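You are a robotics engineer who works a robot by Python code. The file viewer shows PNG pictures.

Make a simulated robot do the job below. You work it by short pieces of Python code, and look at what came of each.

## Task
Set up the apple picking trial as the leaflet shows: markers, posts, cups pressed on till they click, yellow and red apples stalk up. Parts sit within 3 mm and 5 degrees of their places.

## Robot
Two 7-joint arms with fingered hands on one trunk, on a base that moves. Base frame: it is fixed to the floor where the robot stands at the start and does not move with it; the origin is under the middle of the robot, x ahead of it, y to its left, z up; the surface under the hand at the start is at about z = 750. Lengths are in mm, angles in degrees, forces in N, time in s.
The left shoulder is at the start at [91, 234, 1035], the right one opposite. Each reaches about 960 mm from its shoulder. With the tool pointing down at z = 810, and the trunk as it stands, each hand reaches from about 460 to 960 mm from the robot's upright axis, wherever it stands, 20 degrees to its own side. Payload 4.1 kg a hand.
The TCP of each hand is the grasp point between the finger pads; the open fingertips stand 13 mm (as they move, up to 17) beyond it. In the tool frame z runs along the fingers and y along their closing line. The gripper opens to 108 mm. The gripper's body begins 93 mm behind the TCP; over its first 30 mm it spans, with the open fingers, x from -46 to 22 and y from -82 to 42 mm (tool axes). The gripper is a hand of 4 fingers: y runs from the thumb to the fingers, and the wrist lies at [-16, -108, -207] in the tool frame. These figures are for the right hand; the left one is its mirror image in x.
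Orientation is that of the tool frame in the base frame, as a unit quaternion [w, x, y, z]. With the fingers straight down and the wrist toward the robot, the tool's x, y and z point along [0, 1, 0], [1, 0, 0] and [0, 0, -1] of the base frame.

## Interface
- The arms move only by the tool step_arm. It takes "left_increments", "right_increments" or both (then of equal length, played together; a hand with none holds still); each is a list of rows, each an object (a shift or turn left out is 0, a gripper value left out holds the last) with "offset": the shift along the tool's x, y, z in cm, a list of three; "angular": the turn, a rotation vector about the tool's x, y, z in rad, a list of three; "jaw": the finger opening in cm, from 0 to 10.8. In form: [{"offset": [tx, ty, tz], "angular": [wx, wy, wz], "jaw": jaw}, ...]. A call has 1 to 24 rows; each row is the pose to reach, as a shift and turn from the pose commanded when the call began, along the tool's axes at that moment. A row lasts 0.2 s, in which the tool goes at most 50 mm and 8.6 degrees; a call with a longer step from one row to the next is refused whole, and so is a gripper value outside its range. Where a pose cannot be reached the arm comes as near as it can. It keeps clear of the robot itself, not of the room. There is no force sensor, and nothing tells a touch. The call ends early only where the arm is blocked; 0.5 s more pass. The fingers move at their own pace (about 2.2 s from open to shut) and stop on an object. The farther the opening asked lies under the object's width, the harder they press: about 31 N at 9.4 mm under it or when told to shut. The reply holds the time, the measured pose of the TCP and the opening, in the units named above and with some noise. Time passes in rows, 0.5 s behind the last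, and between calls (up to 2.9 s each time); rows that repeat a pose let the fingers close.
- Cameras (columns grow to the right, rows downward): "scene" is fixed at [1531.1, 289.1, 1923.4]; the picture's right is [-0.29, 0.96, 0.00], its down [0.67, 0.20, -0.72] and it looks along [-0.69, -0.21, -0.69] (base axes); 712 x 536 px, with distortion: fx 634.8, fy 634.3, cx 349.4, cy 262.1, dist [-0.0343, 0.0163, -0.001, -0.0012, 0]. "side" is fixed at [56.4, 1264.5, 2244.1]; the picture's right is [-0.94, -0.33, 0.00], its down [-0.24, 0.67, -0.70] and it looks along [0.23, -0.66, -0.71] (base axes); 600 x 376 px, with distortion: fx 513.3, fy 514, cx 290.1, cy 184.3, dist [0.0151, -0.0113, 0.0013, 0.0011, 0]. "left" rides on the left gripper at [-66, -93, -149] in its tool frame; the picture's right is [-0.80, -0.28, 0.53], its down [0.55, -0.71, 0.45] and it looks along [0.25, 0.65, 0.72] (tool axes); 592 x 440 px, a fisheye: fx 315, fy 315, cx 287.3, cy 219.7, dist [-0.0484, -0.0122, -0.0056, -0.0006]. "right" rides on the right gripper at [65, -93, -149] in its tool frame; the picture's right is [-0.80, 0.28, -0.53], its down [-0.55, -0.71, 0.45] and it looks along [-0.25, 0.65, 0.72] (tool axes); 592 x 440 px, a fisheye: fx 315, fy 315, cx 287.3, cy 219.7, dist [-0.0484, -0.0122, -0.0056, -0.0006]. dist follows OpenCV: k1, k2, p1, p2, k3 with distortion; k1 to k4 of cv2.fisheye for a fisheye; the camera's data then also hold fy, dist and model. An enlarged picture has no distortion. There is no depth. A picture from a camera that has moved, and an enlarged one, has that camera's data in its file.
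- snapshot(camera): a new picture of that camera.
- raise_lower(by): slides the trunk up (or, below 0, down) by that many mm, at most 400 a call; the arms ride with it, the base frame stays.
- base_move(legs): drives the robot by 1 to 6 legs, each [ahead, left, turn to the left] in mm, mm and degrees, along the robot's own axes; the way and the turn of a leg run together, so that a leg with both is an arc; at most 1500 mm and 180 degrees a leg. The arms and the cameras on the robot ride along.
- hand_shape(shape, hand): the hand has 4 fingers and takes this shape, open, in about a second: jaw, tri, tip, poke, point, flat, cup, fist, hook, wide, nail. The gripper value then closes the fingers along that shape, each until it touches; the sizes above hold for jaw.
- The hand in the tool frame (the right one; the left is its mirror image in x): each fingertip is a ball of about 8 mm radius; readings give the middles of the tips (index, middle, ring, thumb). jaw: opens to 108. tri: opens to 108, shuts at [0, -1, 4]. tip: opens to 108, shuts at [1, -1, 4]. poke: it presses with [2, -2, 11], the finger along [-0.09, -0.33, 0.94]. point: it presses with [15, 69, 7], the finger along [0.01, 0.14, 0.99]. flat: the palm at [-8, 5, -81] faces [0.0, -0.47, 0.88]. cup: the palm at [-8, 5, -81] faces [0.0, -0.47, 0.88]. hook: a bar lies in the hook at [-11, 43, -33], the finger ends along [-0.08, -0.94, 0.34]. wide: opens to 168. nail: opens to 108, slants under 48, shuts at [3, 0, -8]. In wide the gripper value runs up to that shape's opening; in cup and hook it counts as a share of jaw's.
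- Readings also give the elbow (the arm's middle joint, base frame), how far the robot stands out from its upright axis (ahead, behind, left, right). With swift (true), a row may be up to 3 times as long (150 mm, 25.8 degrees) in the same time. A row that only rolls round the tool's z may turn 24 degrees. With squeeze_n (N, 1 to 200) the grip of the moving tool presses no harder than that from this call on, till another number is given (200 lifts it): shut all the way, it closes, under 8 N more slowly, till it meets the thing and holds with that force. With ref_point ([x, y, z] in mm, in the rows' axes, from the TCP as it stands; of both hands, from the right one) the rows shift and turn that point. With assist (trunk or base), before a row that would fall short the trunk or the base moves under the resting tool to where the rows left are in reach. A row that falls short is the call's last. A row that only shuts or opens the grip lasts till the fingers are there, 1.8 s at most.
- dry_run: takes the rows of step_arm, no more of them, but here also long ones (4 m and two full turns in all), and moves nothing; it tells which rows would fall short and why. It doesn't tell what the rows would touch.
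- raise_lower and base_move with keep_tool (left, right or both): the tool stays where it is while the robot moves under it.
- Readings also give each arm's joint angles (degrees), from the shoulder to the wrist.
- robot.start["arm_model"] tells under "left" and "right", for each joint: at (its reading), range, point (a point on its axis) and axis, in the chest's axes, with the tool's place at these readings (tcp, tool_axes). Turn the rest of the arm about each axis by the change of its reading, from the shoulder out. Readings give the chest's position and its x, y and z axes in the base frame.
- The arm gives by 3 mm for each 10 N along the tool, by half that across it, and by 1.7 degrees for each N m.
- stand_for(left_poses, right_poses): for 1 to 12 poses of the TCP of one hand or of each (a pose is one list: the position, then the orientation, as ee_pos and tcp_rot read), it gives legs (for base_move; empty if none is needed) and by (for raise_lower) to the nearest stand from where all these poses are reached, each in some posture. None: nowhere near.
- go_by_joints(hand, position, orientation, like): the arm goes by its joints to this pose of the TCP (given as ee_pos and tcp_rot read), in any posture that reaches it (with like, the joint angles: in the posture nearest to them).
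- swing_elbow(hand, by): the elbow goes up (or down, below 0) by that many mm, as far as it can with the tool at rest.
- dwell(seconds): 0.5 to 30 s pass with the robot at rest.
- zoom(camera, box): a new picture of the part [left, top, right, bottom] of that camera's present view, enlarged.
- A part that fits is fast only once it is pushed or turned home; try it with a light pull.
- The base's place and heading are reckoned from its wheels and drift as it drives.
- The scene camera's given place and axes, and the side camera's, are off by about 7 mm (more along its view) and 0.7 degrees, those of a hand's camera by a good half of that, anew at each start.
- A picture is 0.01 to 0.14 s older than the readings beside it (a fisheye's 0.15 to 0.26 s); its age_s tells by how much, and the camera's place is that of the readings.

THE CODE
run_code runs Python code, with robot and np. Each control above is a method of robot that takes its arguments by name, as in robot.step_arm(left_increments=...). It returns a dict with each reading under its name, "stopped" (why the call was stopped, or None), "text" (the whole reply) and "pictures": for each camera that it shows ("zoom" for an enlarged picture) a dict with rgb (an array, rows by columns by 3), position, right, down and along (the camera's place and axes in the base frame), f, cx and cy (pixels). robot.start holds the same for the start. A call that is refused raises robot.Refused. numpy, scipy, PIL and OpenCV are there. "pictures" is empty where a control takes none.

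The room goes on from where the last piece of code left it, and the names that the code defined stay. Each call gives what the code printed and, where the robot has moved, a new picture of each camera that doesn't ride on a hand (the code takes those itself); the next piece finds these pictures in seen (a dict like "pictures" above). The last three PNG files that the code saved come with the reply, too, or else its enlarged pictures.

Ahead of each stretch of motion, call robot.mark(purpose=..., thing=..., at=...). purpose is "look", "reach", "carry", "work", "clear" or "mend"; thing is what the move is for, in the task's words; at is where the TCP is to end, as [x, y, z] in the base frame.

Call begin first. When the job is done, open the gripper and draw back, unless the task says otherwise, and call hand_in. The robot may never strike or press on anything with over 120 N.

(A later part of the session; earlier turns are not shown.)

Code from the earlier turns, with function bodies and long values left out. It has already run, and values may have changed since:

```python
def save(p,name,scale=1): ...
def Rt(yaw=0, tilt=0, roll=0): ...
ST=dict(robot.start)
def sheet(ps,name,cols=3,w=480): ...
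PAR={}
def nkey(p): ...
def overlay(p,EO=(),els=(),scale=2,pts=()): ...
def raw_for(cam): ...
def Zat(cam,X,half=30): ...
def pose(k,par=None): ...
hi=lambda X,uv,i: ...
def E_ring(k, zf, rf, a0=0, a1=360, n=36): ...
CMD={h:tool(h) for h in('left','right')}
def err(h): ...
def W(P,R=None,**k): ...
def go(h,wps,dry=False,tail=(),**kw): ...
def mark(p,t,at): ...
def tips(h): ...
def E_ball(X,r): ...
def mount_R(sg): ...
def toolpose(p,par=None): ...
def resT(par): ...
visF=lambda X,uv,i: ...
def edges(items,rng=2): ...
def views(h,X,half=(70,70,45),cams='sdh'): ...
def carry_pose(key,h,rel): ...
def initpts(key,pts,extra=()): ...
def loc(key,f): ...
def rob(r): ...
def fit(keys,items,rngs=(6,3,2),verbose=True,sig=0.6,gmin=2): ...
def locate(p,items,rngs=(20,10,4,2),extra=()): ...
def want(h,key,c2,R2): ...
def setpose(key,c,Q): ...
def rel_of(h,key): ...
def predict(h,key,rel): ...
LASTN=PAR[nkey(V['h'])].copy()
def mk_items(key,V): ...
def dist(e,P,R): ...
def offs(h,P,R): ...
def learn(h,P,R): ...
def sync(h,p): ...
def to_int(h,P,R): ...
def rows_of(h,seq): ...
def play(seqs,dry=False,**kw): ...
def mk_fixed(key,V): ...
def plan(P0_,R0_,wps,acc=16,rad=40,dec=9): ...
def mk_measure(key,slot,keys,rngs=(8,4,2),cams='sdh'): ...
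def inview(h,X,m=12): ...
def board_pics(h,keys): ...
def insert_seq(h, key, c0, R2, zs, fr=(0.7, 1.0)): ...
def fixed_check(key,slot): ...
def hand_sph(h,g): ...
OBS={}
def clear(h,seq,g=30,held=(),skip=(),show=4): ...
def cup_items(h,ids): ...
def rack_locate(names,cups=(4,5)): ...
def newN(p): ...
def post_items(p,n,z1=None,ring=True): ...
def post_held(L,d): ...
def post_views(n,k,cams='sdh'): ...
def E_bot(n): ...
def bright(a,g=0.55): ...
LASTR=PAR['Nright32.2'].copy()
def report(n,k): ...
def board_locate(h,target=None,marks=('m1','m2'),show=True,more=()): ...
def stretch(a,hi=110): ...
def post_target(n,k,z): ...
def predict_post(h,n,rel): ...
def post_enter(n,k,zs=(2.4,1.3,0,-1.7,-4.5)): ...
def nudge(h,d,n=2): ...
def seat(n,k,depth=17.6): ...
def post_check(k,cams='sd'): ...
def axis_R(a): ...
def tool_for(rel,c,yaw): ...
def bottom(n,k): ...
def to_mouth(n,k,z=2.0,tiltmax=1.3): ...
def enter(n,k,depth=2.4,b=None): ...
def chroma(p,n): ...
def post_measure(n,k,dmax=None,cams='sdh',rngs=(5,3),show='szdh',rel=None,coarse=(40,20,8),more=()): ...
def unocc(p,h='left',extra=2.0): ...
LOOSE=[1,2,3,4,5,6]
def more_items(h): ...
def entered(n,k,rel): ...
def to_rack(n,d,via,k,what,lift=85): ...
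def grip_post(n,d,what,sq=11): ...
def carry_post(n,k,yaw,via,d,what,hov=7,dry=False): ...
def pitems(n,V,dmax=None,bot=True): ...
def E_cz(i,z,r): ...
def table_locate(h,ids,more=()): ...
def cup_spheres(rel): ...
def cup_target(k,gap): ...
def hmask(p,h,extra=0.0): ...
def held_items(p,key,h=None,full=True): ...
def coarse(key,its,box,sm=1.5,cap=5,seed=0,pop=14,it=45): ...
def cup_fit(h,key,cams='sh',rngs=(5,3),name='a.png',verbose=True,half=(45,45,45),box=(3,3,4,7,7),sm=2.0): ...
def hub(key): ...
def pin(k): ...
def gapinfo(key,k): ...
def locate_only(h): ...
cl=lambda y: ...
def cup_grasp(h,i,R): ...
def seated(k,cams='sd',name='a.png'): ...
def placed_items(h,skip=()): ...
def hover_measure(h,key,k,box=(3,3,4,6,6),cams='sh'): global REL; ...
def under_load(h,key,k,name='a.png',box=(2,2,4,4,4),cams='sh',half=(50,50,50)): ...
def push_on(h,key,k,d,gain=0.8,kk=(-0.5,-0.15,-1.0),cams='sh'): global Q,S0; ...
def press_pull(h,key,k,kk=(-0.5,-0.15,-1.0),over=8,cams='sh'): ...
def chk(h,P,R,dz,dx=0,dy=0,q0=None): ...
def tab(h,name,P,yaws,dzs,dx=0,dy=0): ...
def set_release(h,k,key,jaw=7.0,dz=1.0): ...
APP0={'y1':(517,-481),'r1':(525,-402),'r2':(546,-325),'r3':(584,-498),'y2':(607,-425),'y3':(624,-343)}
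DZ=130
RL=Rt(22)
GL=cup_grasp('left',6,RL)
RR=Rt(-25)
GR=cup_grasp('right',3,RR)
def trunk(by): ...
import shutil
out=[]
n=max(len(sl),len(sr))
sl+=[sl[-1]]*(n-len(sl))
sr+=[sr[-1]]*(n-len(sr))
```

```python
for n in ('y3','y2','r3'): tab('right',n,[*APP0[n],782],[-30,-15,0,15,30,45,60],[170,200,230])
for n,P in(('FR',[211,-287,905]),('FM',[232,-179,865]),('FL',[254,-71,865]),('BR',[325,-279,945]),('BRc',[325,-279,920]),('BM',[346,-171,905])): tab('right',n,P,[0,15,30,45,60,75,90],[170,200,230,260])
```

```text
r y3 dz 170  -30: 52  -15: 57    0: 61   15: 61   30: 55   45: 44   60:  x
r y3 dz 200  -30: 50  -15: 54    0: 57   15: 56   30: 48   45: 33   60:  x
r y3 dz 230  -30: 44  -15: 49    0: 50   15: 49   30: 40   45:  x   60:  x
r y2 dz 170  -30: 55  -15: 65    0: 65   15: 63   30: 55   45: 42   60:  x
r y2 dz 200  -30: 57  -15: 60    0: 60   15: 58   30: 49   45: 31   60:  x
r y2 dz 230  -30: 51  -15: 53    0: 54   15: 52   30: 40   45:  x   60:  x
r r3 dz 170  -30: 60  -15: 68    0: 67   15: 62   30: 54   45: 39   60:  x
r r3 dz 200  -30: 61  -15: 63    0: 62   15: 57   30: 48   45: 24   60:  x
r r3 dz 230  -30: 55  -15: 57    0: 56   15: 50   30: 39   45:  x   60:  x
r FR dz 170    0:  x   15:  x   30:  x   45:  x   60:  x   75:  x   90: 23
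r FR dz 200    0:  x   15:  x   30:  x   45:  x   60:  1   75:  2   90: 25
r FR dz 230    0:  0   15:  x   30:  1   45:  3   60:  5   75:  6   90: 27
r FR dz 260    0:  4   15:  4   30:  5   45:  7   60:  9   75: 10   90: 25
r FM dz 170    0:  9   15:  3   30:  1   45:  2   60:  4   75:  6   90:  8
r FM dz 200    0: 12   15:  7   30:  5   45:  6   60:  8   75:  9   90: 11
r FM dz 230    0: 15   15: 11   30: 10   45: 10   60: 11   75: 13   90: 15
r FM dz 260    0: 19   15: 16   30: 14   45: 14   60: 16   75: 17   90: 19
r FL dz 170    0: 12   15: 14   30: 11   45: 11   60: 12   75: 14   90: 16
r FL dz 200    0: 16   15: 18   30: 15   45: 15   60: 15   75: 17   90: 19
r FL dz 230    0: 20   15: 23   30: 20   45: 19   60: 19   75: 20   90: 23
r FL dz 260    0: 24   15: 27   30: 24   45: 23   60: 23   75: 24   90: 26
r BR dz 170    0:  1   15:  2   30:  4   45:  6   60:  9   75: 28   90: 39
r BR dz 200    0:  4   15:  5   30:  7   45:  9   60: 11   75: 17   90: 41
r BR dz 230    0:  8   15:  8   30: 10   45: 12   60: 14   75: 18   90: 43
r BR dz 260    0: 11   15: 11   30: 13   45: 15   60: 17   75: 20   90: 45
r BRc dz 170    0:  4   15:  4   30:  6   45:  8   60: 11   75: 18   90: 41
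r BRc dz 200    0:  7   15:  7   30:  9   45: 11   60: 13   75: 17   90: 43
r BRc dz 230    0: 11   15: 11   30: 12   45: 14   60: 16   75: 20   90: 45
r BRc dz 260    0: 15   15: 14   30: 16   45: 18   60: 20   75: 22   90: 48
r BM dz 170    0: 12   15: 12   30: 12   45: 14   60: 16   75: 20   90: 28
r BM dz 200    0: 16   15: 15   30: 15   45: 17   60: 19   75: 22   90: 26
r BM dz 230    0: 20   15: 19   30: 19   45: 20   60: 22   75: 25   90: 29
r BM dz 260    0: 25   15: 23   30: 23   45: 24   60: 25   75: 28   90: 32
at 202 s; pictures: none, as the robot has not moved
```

```python
for i in(3,6): OBS.pop('c%d'%i); LOOSE.remove(i)
mark('carry','cups',GL+[0,0,240])
trunk(240)
RELS={}
for h,key in(('left','u6'),('right','u3')):
    p=raw_for(h); newN(p); PAR[nkey(p)]=(LASTN if h=='left' else LASTR).copy(); Pt,R_=toolpose(p); print(h,Pt-CMD[h][0])
    setpose(key,Pt+R_@[0,-1.5,-4],np.eye(3)); cup_fit(h,key,cams='sdh',box=(4,4,4,6,6),name='a.png' if h=='left' else 'b.png')
    c,Rk=pose(key); RELS[h]=(R_.T@(c-Pt),R_.T@Rk); print(RELS[h][0],RELS[h][1][:,2],ST[h+'_fingertips'])
```

```text
left [ 671.5  449.2 1006.4] (array([ 0.93,  3.35, -3.9 ]), array([0.03, 0.25, 0.02]))
right [ 642.8 -647.1 1006.8] (array([ 4.15,  0.74, -3.5 ]), array([-0.19, -0.12, -0.  ]))
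t 205.6 chest dz 240.60000000000014 [-823.0, 117.0]
left [ 1.21  1.05 -3.13]
coarse [ 671.17  444.6  1011.72    0.49   -0.75] 483.0 347.0
u6 [ 671.36  444.51 1011.92    0.64   -0.89] +- [0.02 0.02 0.03 0.09 0.09]
n 211 median |res| px 0.69 share>1px 0.45
[23, 26, 7, 8, 23, 26, 1, 9, 30, 34, 14, 10]
[-2.04 -1.3  -4.76] [-0.   -0.02 -1.  ] [[-9.2, 28.7, 3.6], [9.4, 27.5, 4.3], [26.7, -5.1, -71.2], [3.3, -31.1, 2.9]]
right [ 1.99  0.77 -1.68]
coarse [ 637.47 -646.24 1011.58   -1.     -1.37] 548.6 398.2
u3 [ 637.31 -646.35 1011.47   -1.04   -1.44] +- [0.03 0.04 0.03 0.05 0.06]
n 242 median |res| px 0.22 share>1px 0.12
[45, 48, 15, 13, 36, 35, 13, 11, 13, 8, 4, 1]
[-0.75 -3.32 -2.86] [ 0.01 -0.03 -1.  ] [[8.9, 28.0, 4.3], [-8.8, 27.4, 4.2], [-27.7, -4.7, -71.5], [-2.9, -32.4, 3.1]]
at 206 s; pictures: scene, side, a.png, b.png
```

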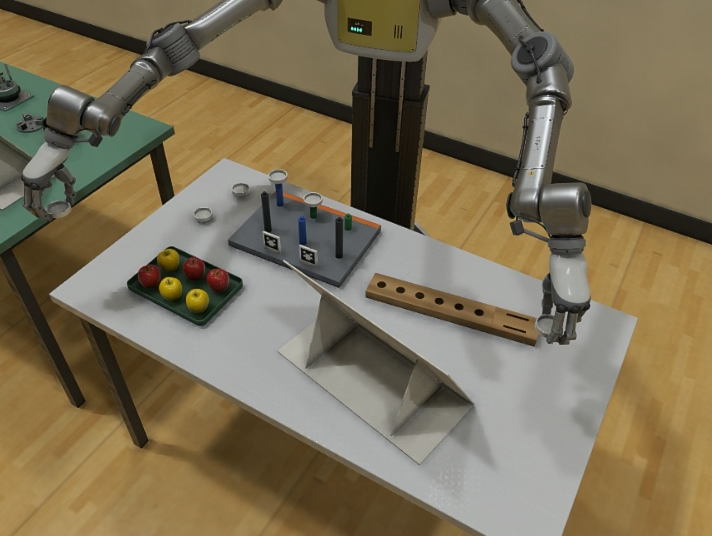

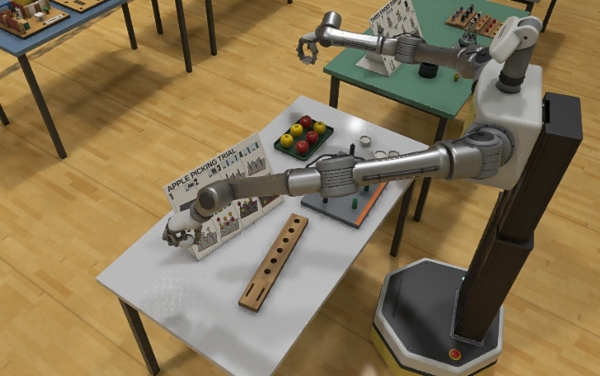

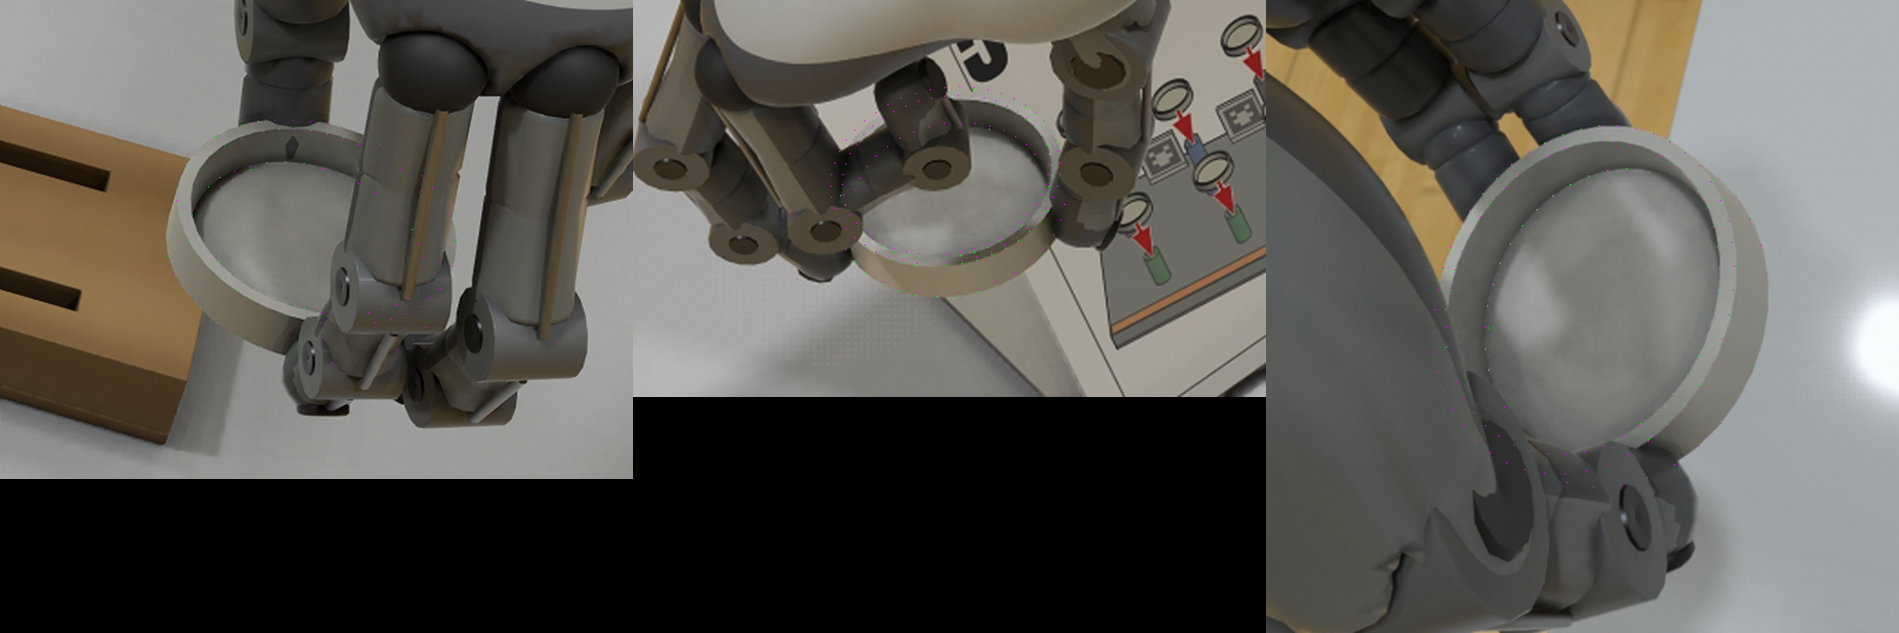

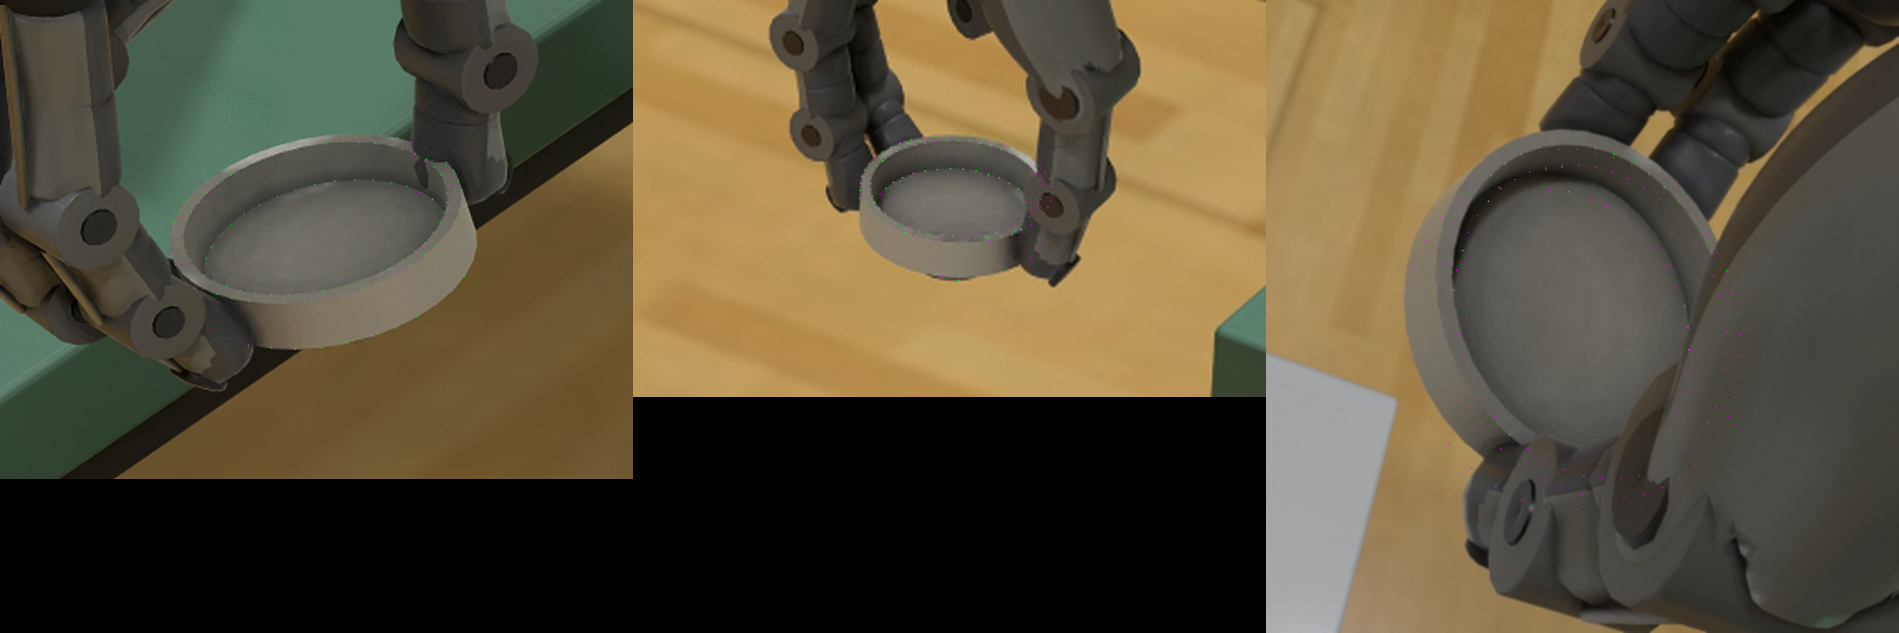

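```python
def rel_from_hand(h,key,guess=(0,-1.5,-4),name='a.png'):
    p=raw_for(h); newN(p); Pt,R_=toolpose(p); setpose(key,Pt+R_@np.array(guess),np.eye(3)); cup_fit(h,key,cams='h',box=(4,4,4,5,5),name=name)
    c,Rk=pose(key); rel=(R_.T@(c-Pt),R_.T@Rk); print(h,rel[0],rel[1][:,2]); return rel
RELS['left']=rel_from_hand('left','u6'); RELS['right']=rel_from_hand('right','u3',name='b.png')
REL=RELS['left']
T,Q=tool_for(REL,cup_target('FL',6),-42); P0_,Q0=CMD['left']; print(T)
wps=[W([480,330,965],Rt(0)),W([290,110,915],Rt(-30)),W(T+[3,35,28],Q,r=25),W(T+[0,0,14],Q,r=12,v=25),W(T,Q,v=12)]
seq=plan(*CMD['left'],wps); clear('left',seq,46,cup_spheres(REL),show=6); play({'left':seq},dry=True)
```

```text
coarse [ 672.53  445.42 1009.82    1.95   -0.62] 189.3 119.8
u6 [ 671.86  444.71 1011.24    1.48   -0.52] +- [0.11 0.13 0.24 0.15 0.15]
n 91 median |res| px 0.18 share>1px 0.03
[33, 34, 14, 10]
left [-2.04 -0.76 -4.08] [-0.02 -0.02 -1.  ]
coarse [ 639.75 -645.18 1013.05   -0.95   -0.27] 173.0 100.8
u3 [ 640.21 -645.7  1012.12   -0.88   -1.73] +- [0.12 0.14 0.27 0.15 0.19]
n 82 median |res| px 0.14 share>1px 0.04
[30, 29, 12, 11]
right [ 1.06 -0.96 -3.5 ] [ 0.   -0.03 -1.  ]
[255.65 -70.01 850.  ]
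20 rows, clearance [('FL', (5.1, 34)), ('BL', (35.8, 7)), ('FM', (55.3, 1)), ('BM', (63.6, 7)), ('sL', (114.1, 7)), ('rack', (142.4, 5))]
20 rows; ['every row is in reach']
at 206 s; pictures: scene, side, a.png, b.png
```

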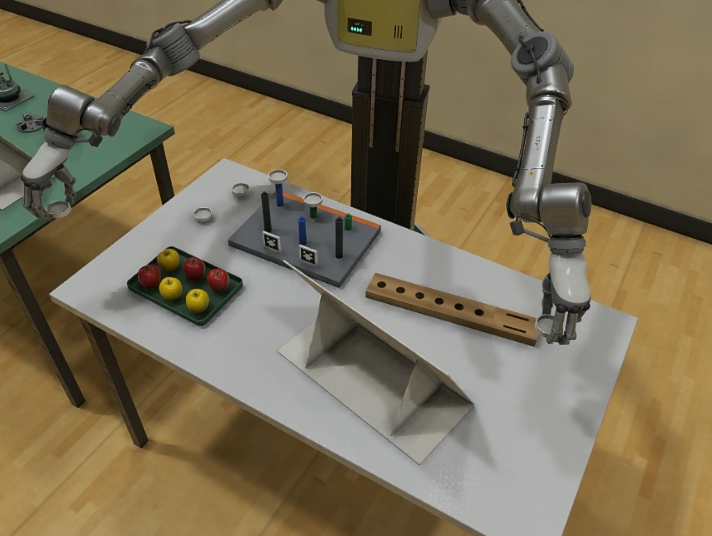

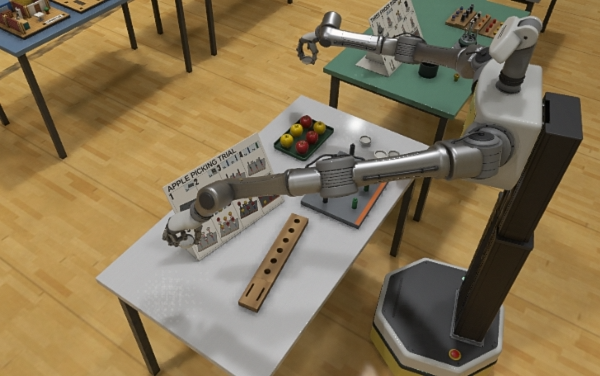

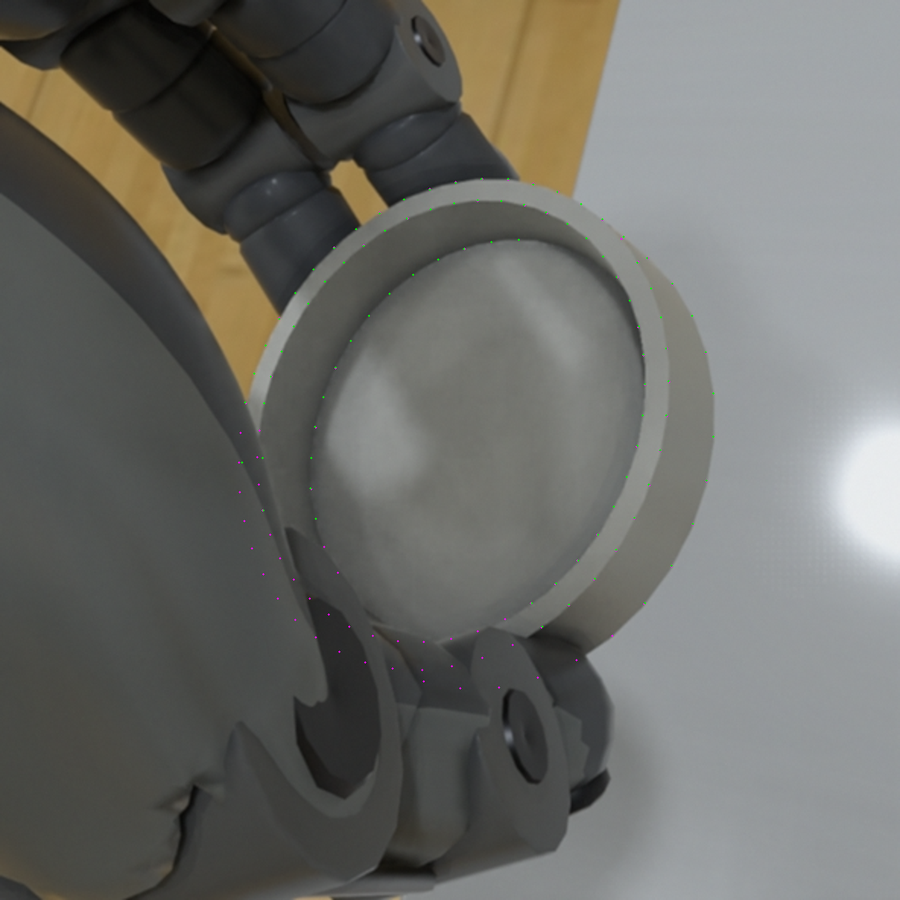

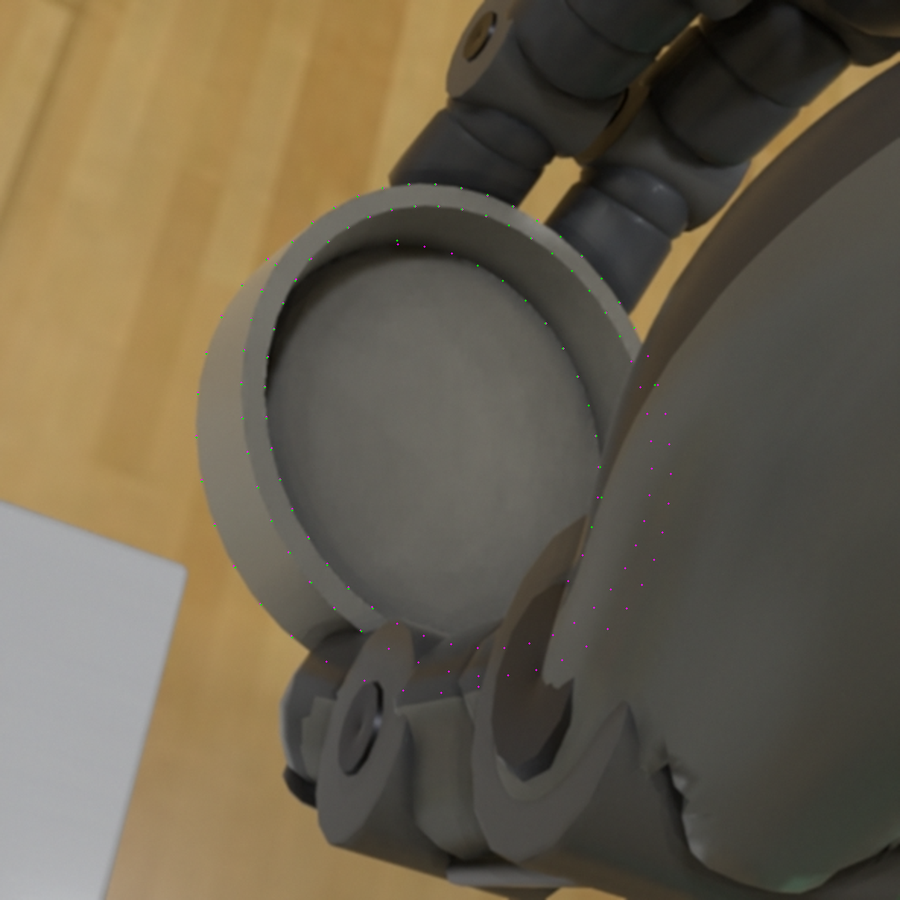

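```python
T=T+[0,0,1.5]; wps[-1]=W(T,Q,v=12); seq=plan(*CMD['left'],wps)
mark('carry','cup',T)
play({'left':seq+[seq[-1]]}); print(ST['left_fingertips'])
d=hover_measure('left','u6','FL',cams='sdh')
```

```text
t=211.1 left n=21 at [258.5 -67.9 849.7] err [ 2.85  2.11 -1.8 ] [-0.3  -0.02  0.01] grip 40.9 q [  62   41 -111  122    3  -54   90]
[[-9.2, 28.7, 3.6], [9.4, 27.5, 4.3], [26.7, -5.1, -71.2], [3.3, -31.1, 2.9]]
Nleft211.1 [-2.77 -1.87  1.36  0.03 -0.11  0.  ] +- [0.03 0.03 0.06 0.02 0.01 0.01]
n 311 median |res| px 0.27 share>1px 0.09
true-cmd [-0.23  0.87 -0.63] [-0.23  0.09 -0.11]
edges, mean res [(70, np.float64(-0.6), np.float64(0.54)), (28, np.float64(-0.08), np.float64(0.65)), (26, np.float64(0.12), np.float64(0.76)), (25, np.float64(-0.14), np.float64(0.38)), (30, np.float64(-0.2), np.float64(0.85)), (48, np.float64(-0.05), np.float64(0.16)), (48, np.float64(-0.26), np.float64(0.24)), (14, np.float64(-0.38), np.float64(0.18)), (16, np.float64(0.18), np.float64(0.16)), (6, np.float64(-0.42), np.float64(0.25))]
pred [253.6  -70.13 855.01  -0.23   0.09]
coarse [253.87 -69.94 854.47  -0.89   0.22] 397.0 372.3
u6 [253.79 -70.04 854.5   -1.05   0.33] +- [0.   0.02 0.03 0.1  0.09]
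n 180 median |res| px 0.4 share>1px 0.25
[31, 24, 4, 10, 10, 10, 1, 4, 32, 32, 12, 10]
hub-pin [-0.24  0.61  6.37] tilt [-1.05  0.33] post [253.83 -71.02 817.03   0.32   0.55]
rel [-1.84 -0.66 -3.57] [-0.   -0.03 -1.  ]
at 211 s; pictures: scene, side, a.png
```

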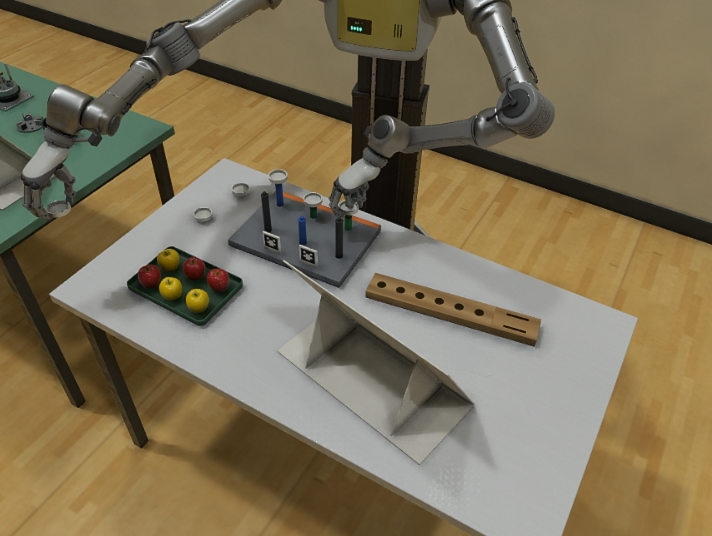

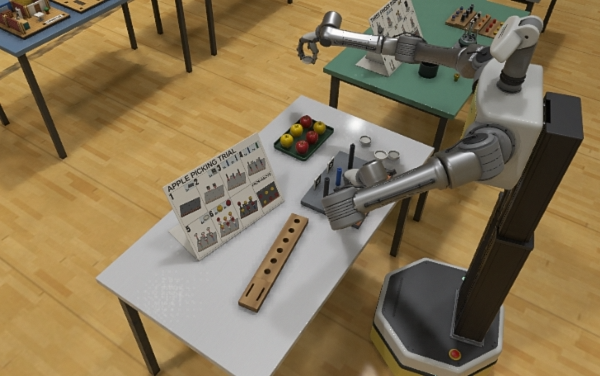

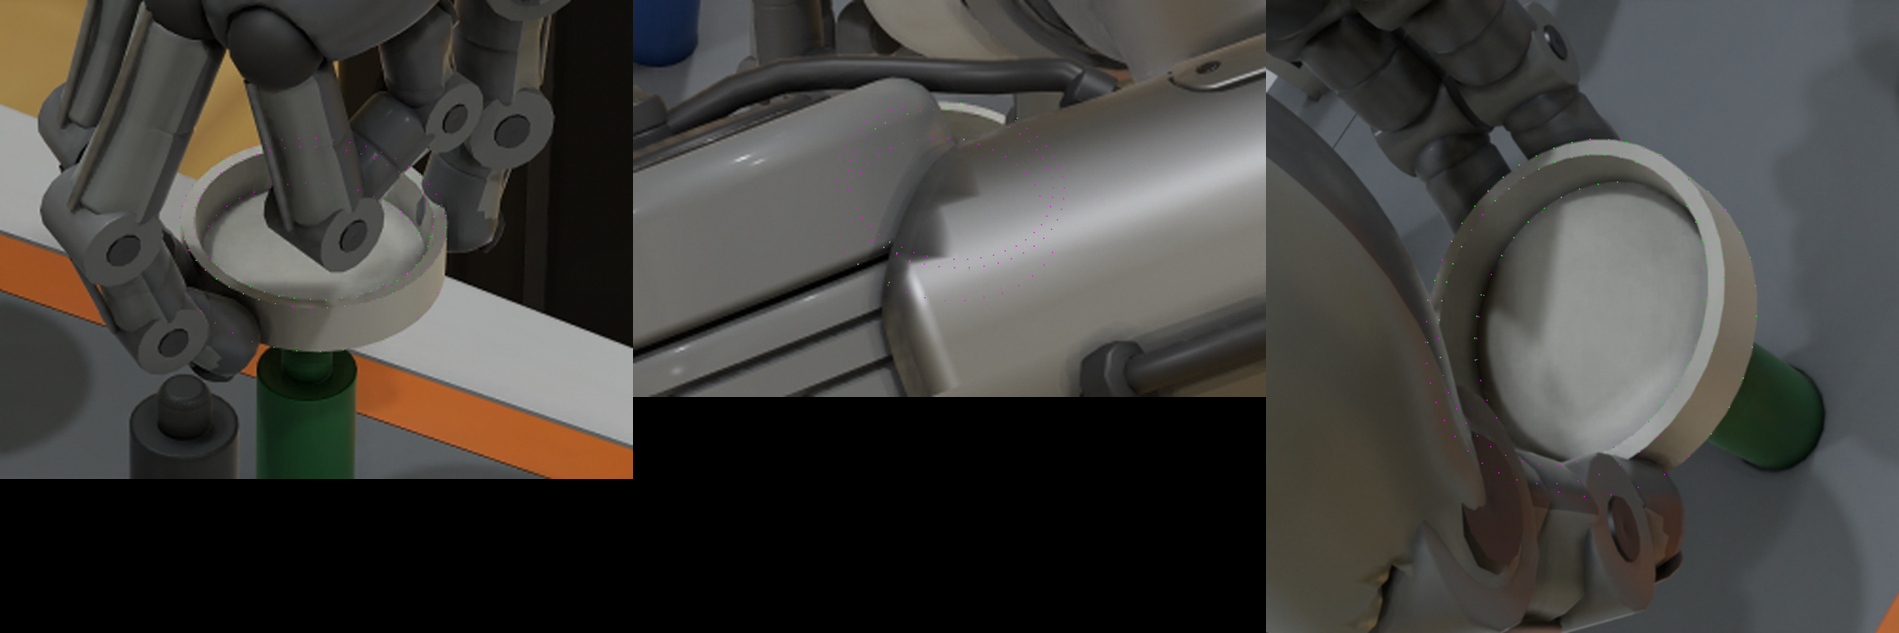

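```python
d=push_on('left','u6','FL',d)
if d[2]<-7: d=press_pull('left','u6','FL')
```

```text
t=213.0 left n=7 at [259.6 -69.4 835.8] err [5.24 0.59 1.8 ] [ 0.03 -0.07  0.16] grip 40.5 q [  61   40 -112  120    2  -53   91]
Nleft213.0 [-4.18 -1.83  1.74  0.01 -0.1  -0.08] +- [0.04 0.07 0.16 0.05 0.05 0.03]
n 183 median |res| px 0.21 share>1px 0.04
true-cmd [ 0.56 -0.51  3.46] [-0.09 -0.14  0.01]
coarse [253.59 -71.19 841.67  -2.33   1.88] 312.7 255.5
[31, 27, 3, 10, 31, 31, 11, 11]
hub-pin [-1.12 -1.13 -6.36] tilt [-2.48  1.91] post [253.83 -71.02 817.03   0.32   0.55]
rel [-1.52 -0.62 -4.24]
at 213 s; pictures: scene, side, a.png
```

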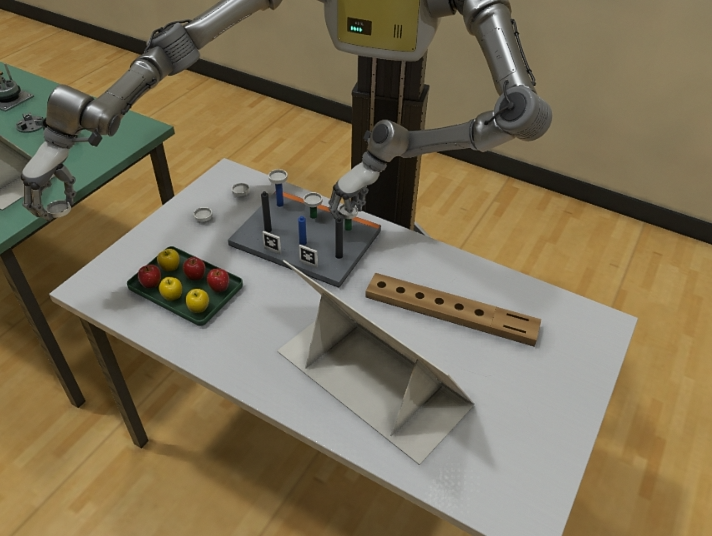

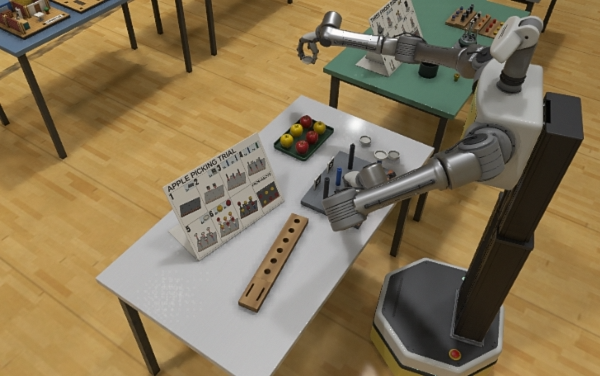

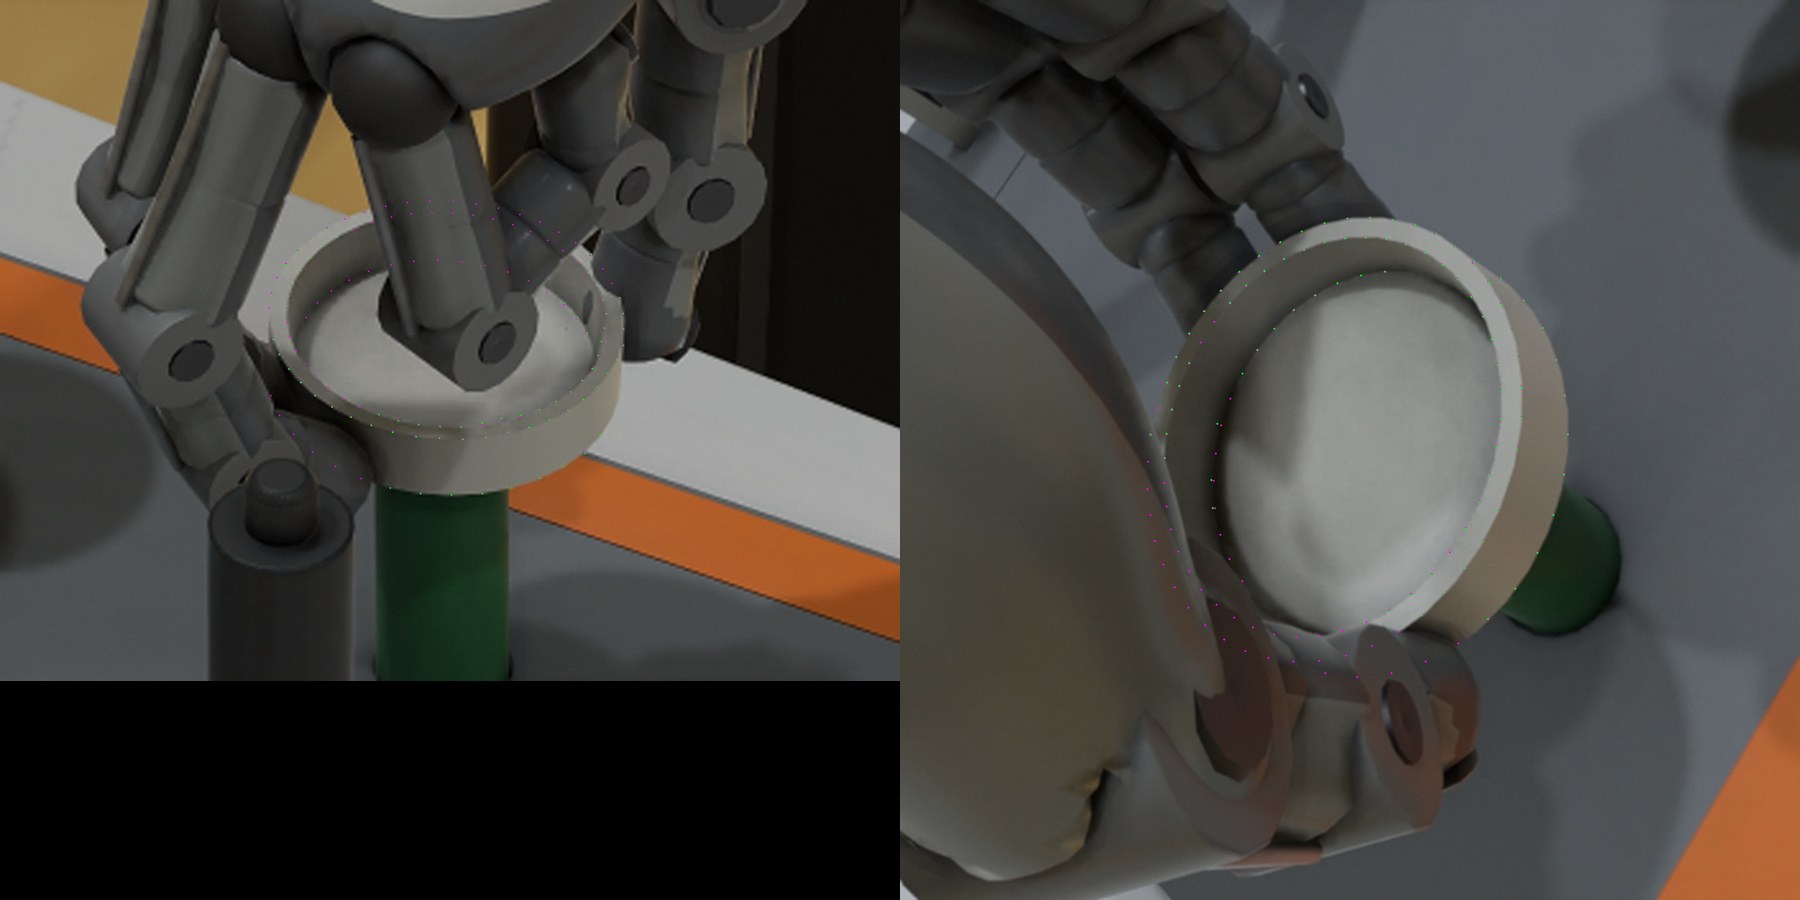

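```python
d=press_pull('left','u6','FL',kk=(-0.25,0.1,-1.0),over=8)
```

```text
t=214.9 left n=7 at [257.5 -68.2 842.5] err [ 1.89  1.42 -1.  ] [0.24 0.03 0.16] grip 39.8 q [  62   41 -112  121    2  -53   90]
[[-10.4, 29.3, 4.0], [9.9, 28.3, 6.3], [26.7, -5.1, -71.2], [3.3, -31.1, 2.9]]
Nleft214.9 [-3.74 -2.05  2.27 -0.08 -0.12 -0.08] +- [0.04 0.05 0.1  0.03 0.03 0.02]
n 238 median |res| px 0.27 share>1px 0.08
true-cmd [ 0.23 -0.14  0.42] [ 0.   -0.04 -0.  ]
coarse [253.84 -70.98 847.57  -0.6    0.19] 313.0 288.2
[32, 24, 4, 10, 32, 33, 12, 10]
hub-pin [-0.2  -0.14 -0.44] tilt [-0.67  0.32] post [253.83 -71.02 817.03   0.32   0.55]
rel [-2.3  -0.77 -3.71]
at 215 s; pictures: scene, side, b.png
```

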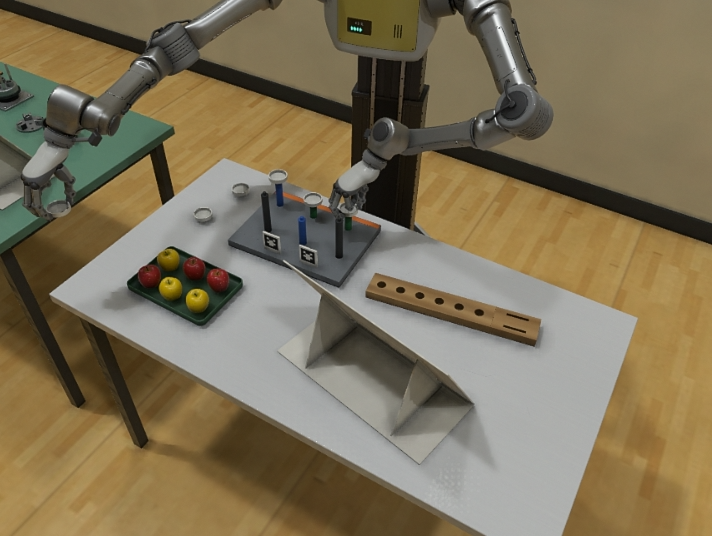

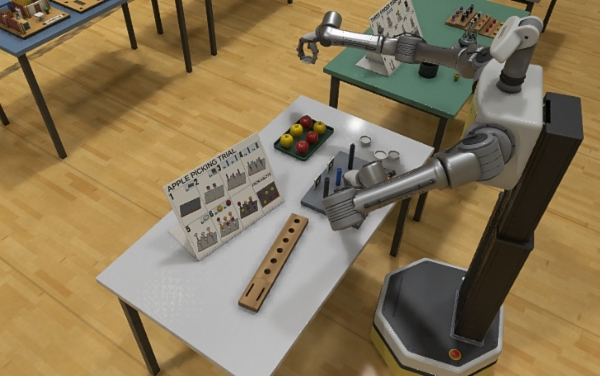

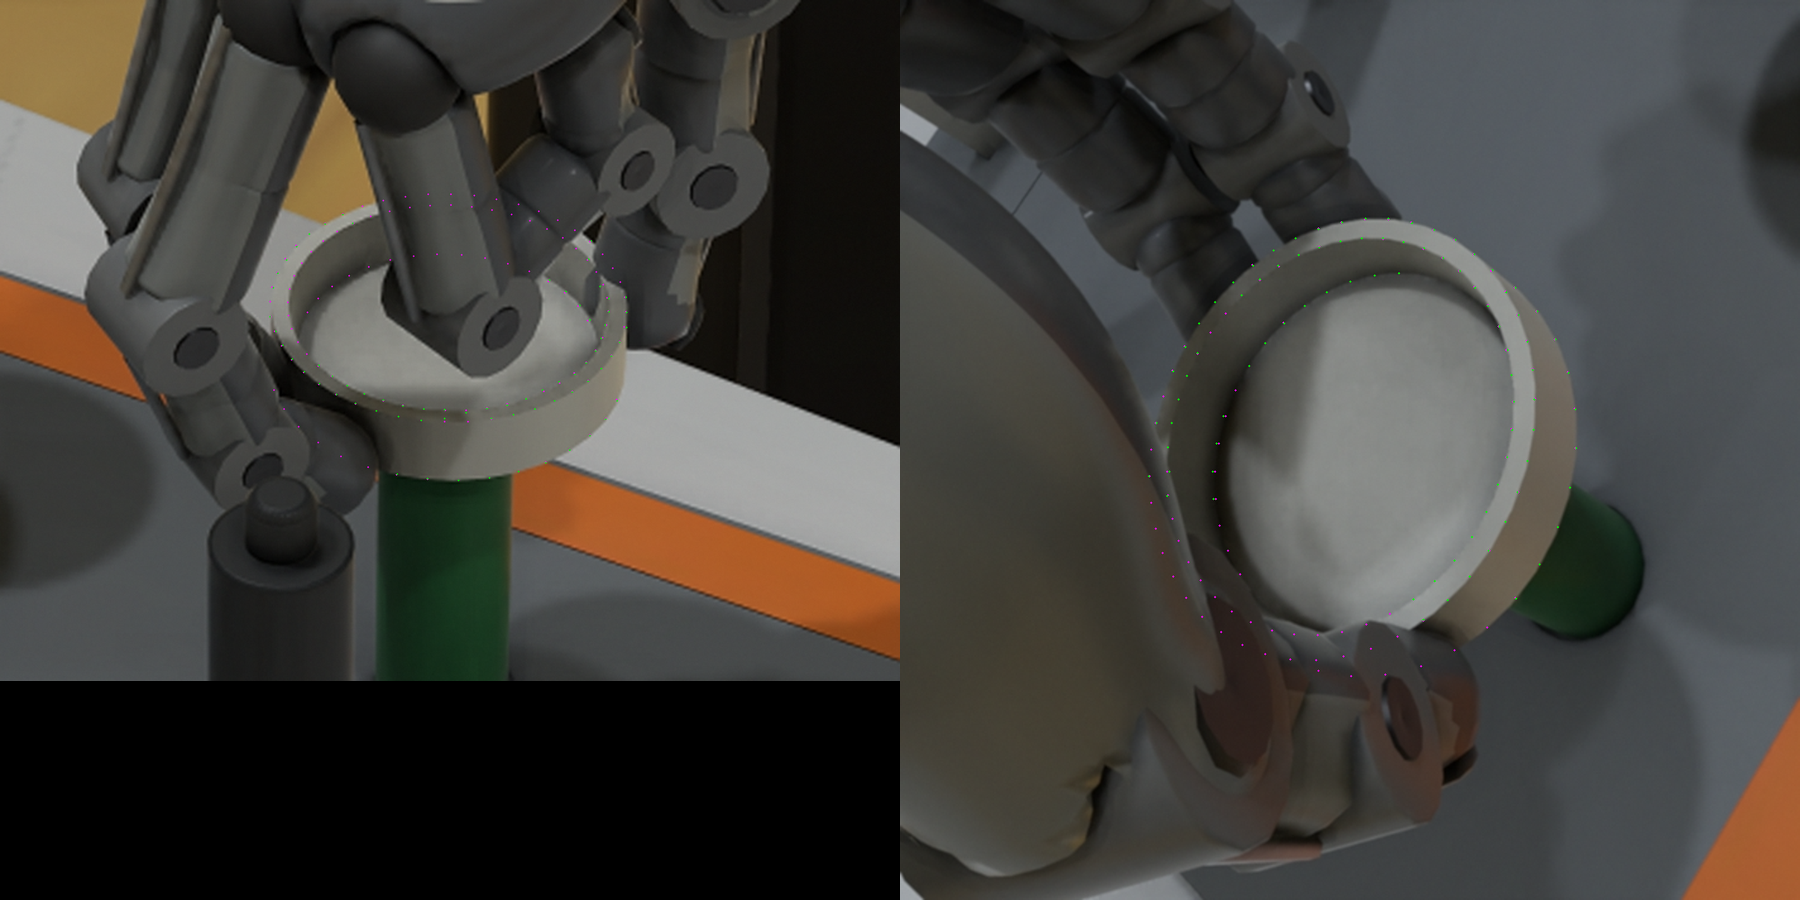

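```python
Sx=set_release('left','FL','u6',dz=1.0)
sl=plan(*CMD['left'],[W(Sx+[0,0,45],v=30,r=20),W([255,120,905],Rt(-40)),W([290,400,890],Rt(-35))])
clear('left',sl,70,show=4)
REL=RELS['right']; T,Q=tool_for(REL,cup_target('BL',9),40); print(T)
wps=[W([480,-400,1010],Rt(10),v=40),W(T+[0,-60,40],Q,r=30),W(T+[0,0,16],Q,r=12,v=25),W(T,Q,v=12)]
sr=plan(*CMD['right'],wps); clear('right',sr,46,cup_spheres(REL),show=6)
play({'left':sl,'right':sr},dry=True)
for i in range(0,max(len(sl),len(sr)),2): print(i,np.round(sl[min(i,len(sl)-1)][0]),np.round(sr[min(i,len(sr)-1)][0]))
```

```text
t=216.0 left n=3 at [258.7 -68.9 834.2] err [ 3.09  0.72 -1.3 ] [0.24 0.03 0.16] grip 39.9 q [  61   40 -111  120    2  -53   90]
t=217.7 left n=1 at [258.8 -68.9 834.4] err [ 3.19  0.72 -1.1 ] [0.24 0.03 0.16] grip 71.1 q [  61   40 -111  120    2  -53   90]
16 rows, clearance [('FL', (7.6, 15)), ('BL', (38.2, 7)), ('FM', (51.6, 1)), ('BM', (56.9, 7))]
[368.62 -62.85 933.89]
21 rows, clearance [('BL', (8.4, 34)), ('BR', (90.6, 15)), ('BM', (93.7, 15)), ('FL', (103.5, 15)), ('sL', (104.8, 34)), ('sR', (132.1, 34))]
21 rows; ['every row is in reach']
0 [256. -70. 848.] [ 632. -637. 1010.]
2 [256. -44. 884.] [ 596. -581. 1010.]
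4 [255.  44. 895.] [ 554. -515. 1010.]
6 [257. 133. 903.] [ 512. -450. 1010.]
8 [268. 222. 900.] [ 473. -381. 1007.]
10 [279. 311. 895.] [ 439. -297.  997.]
12 [287. 378. 891.] [ 405. -213.  986.]
14 [290. 398. 890.] [ 374. -135.  975.]
16 [290. 400. 890.] [369. -88. 960.]
18 [290. 400. 890.] [369. -63. 942.]
20 [290. 400. 890.] [369. -63. 934.]
at 218 s; pictures: scene, side
```

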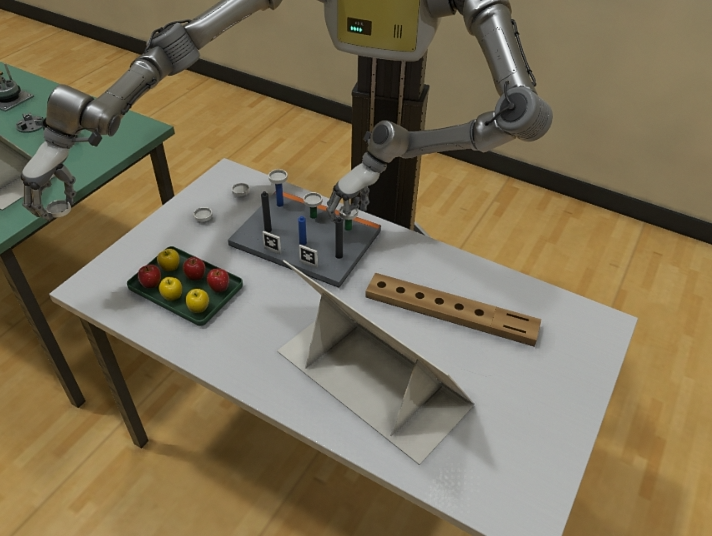

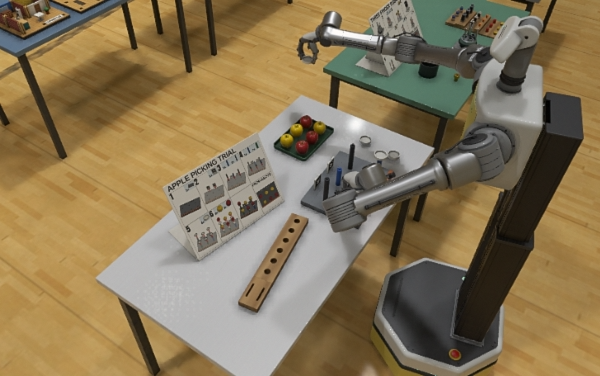

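```python
mark('carry','cup',T)
play({'left':sl,'right':sr+[sr[-1]]}); print(ST['right_fingertips'])
seated('FL',name='b.png')
d=hover_measure('right','u3','BL',cams='sdh')
save(raw_for('right'),'c.png',2)
```

```text
t=223.4 left n=22 at [290.8 401.3 887.9] err [ 0.8  1.3 -2.1] [ 0.    0.   -0.13] grip 71.2 q [ 32  93 -84 101 -11  10  81]
t=223.4 right n=22 at [370.1 -62.4 930.1] err [ 1.48  0.45 -3.79] [ 0.02 -0.38  0.2 ] grip 41.7 q [ 39  26 -59 115  26 -77  39]
[[10.7, 27.6, 3.9], [-9.0, 26.7, 3.7], [-27.7, -4.7, -71.5], [-2.9, -31.4, 2.2]]
coarse [253.71 -70.25 839.5   -0.95  -0.  ] 432.6 319.1
FL cup-hole [-0.    0.53 64.17] tilt [-0.53  0.57] [18, 18, 4, 8, 48, 44, 16, 16]
Nright223.4 [-2.11  0.33  0.45 -0.12 -0.1   0.09] +- [0.3  0.04 0.39 0.02 0.18 0.01]
n 154 median |res| px 0.15 share>1px 0.05
true-cmd [-1.31  0.14 -3.23] [-0.1  -0.37  0.16]
edges, mean res [(24, np.float64(-0.4), np.float64(0.62)), (22, np.float64(0.44), np.float64(0.64)), (48, np.float64(0.01), np.float64(0.18)), (48, np.float64(-0.07), np.float64(0.17)), (12, np.float64(0.29), np.float64(0.78))]
pred [365.97 -62.45 934.18  -0.1   -0.37]
coarse [365.45 -62.59 934.88   1.4    1.48] 444.7 379.6
u3 [365.47 -62.93 934.89   0.77   1.38] +- [0.02 0.04 0.03 0.09 0.08]
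n 203 median |res| px 0.53 share>1px 0.32
[12, 12, 2, 7, 40, 44, 10, 12, 25, 24, 5, 10]
hub-pin [-2.4  -0.03  6.47] tilt [0.77 1.38] post [367.3  -62.59 897.32  -0.02   0.12]
rel [ 1.   -1.66 -4.2 ] [-0.03 -0.02 -1.  ]
at 223 s; pictures: scene, side, b.png, a.png, c.png
```

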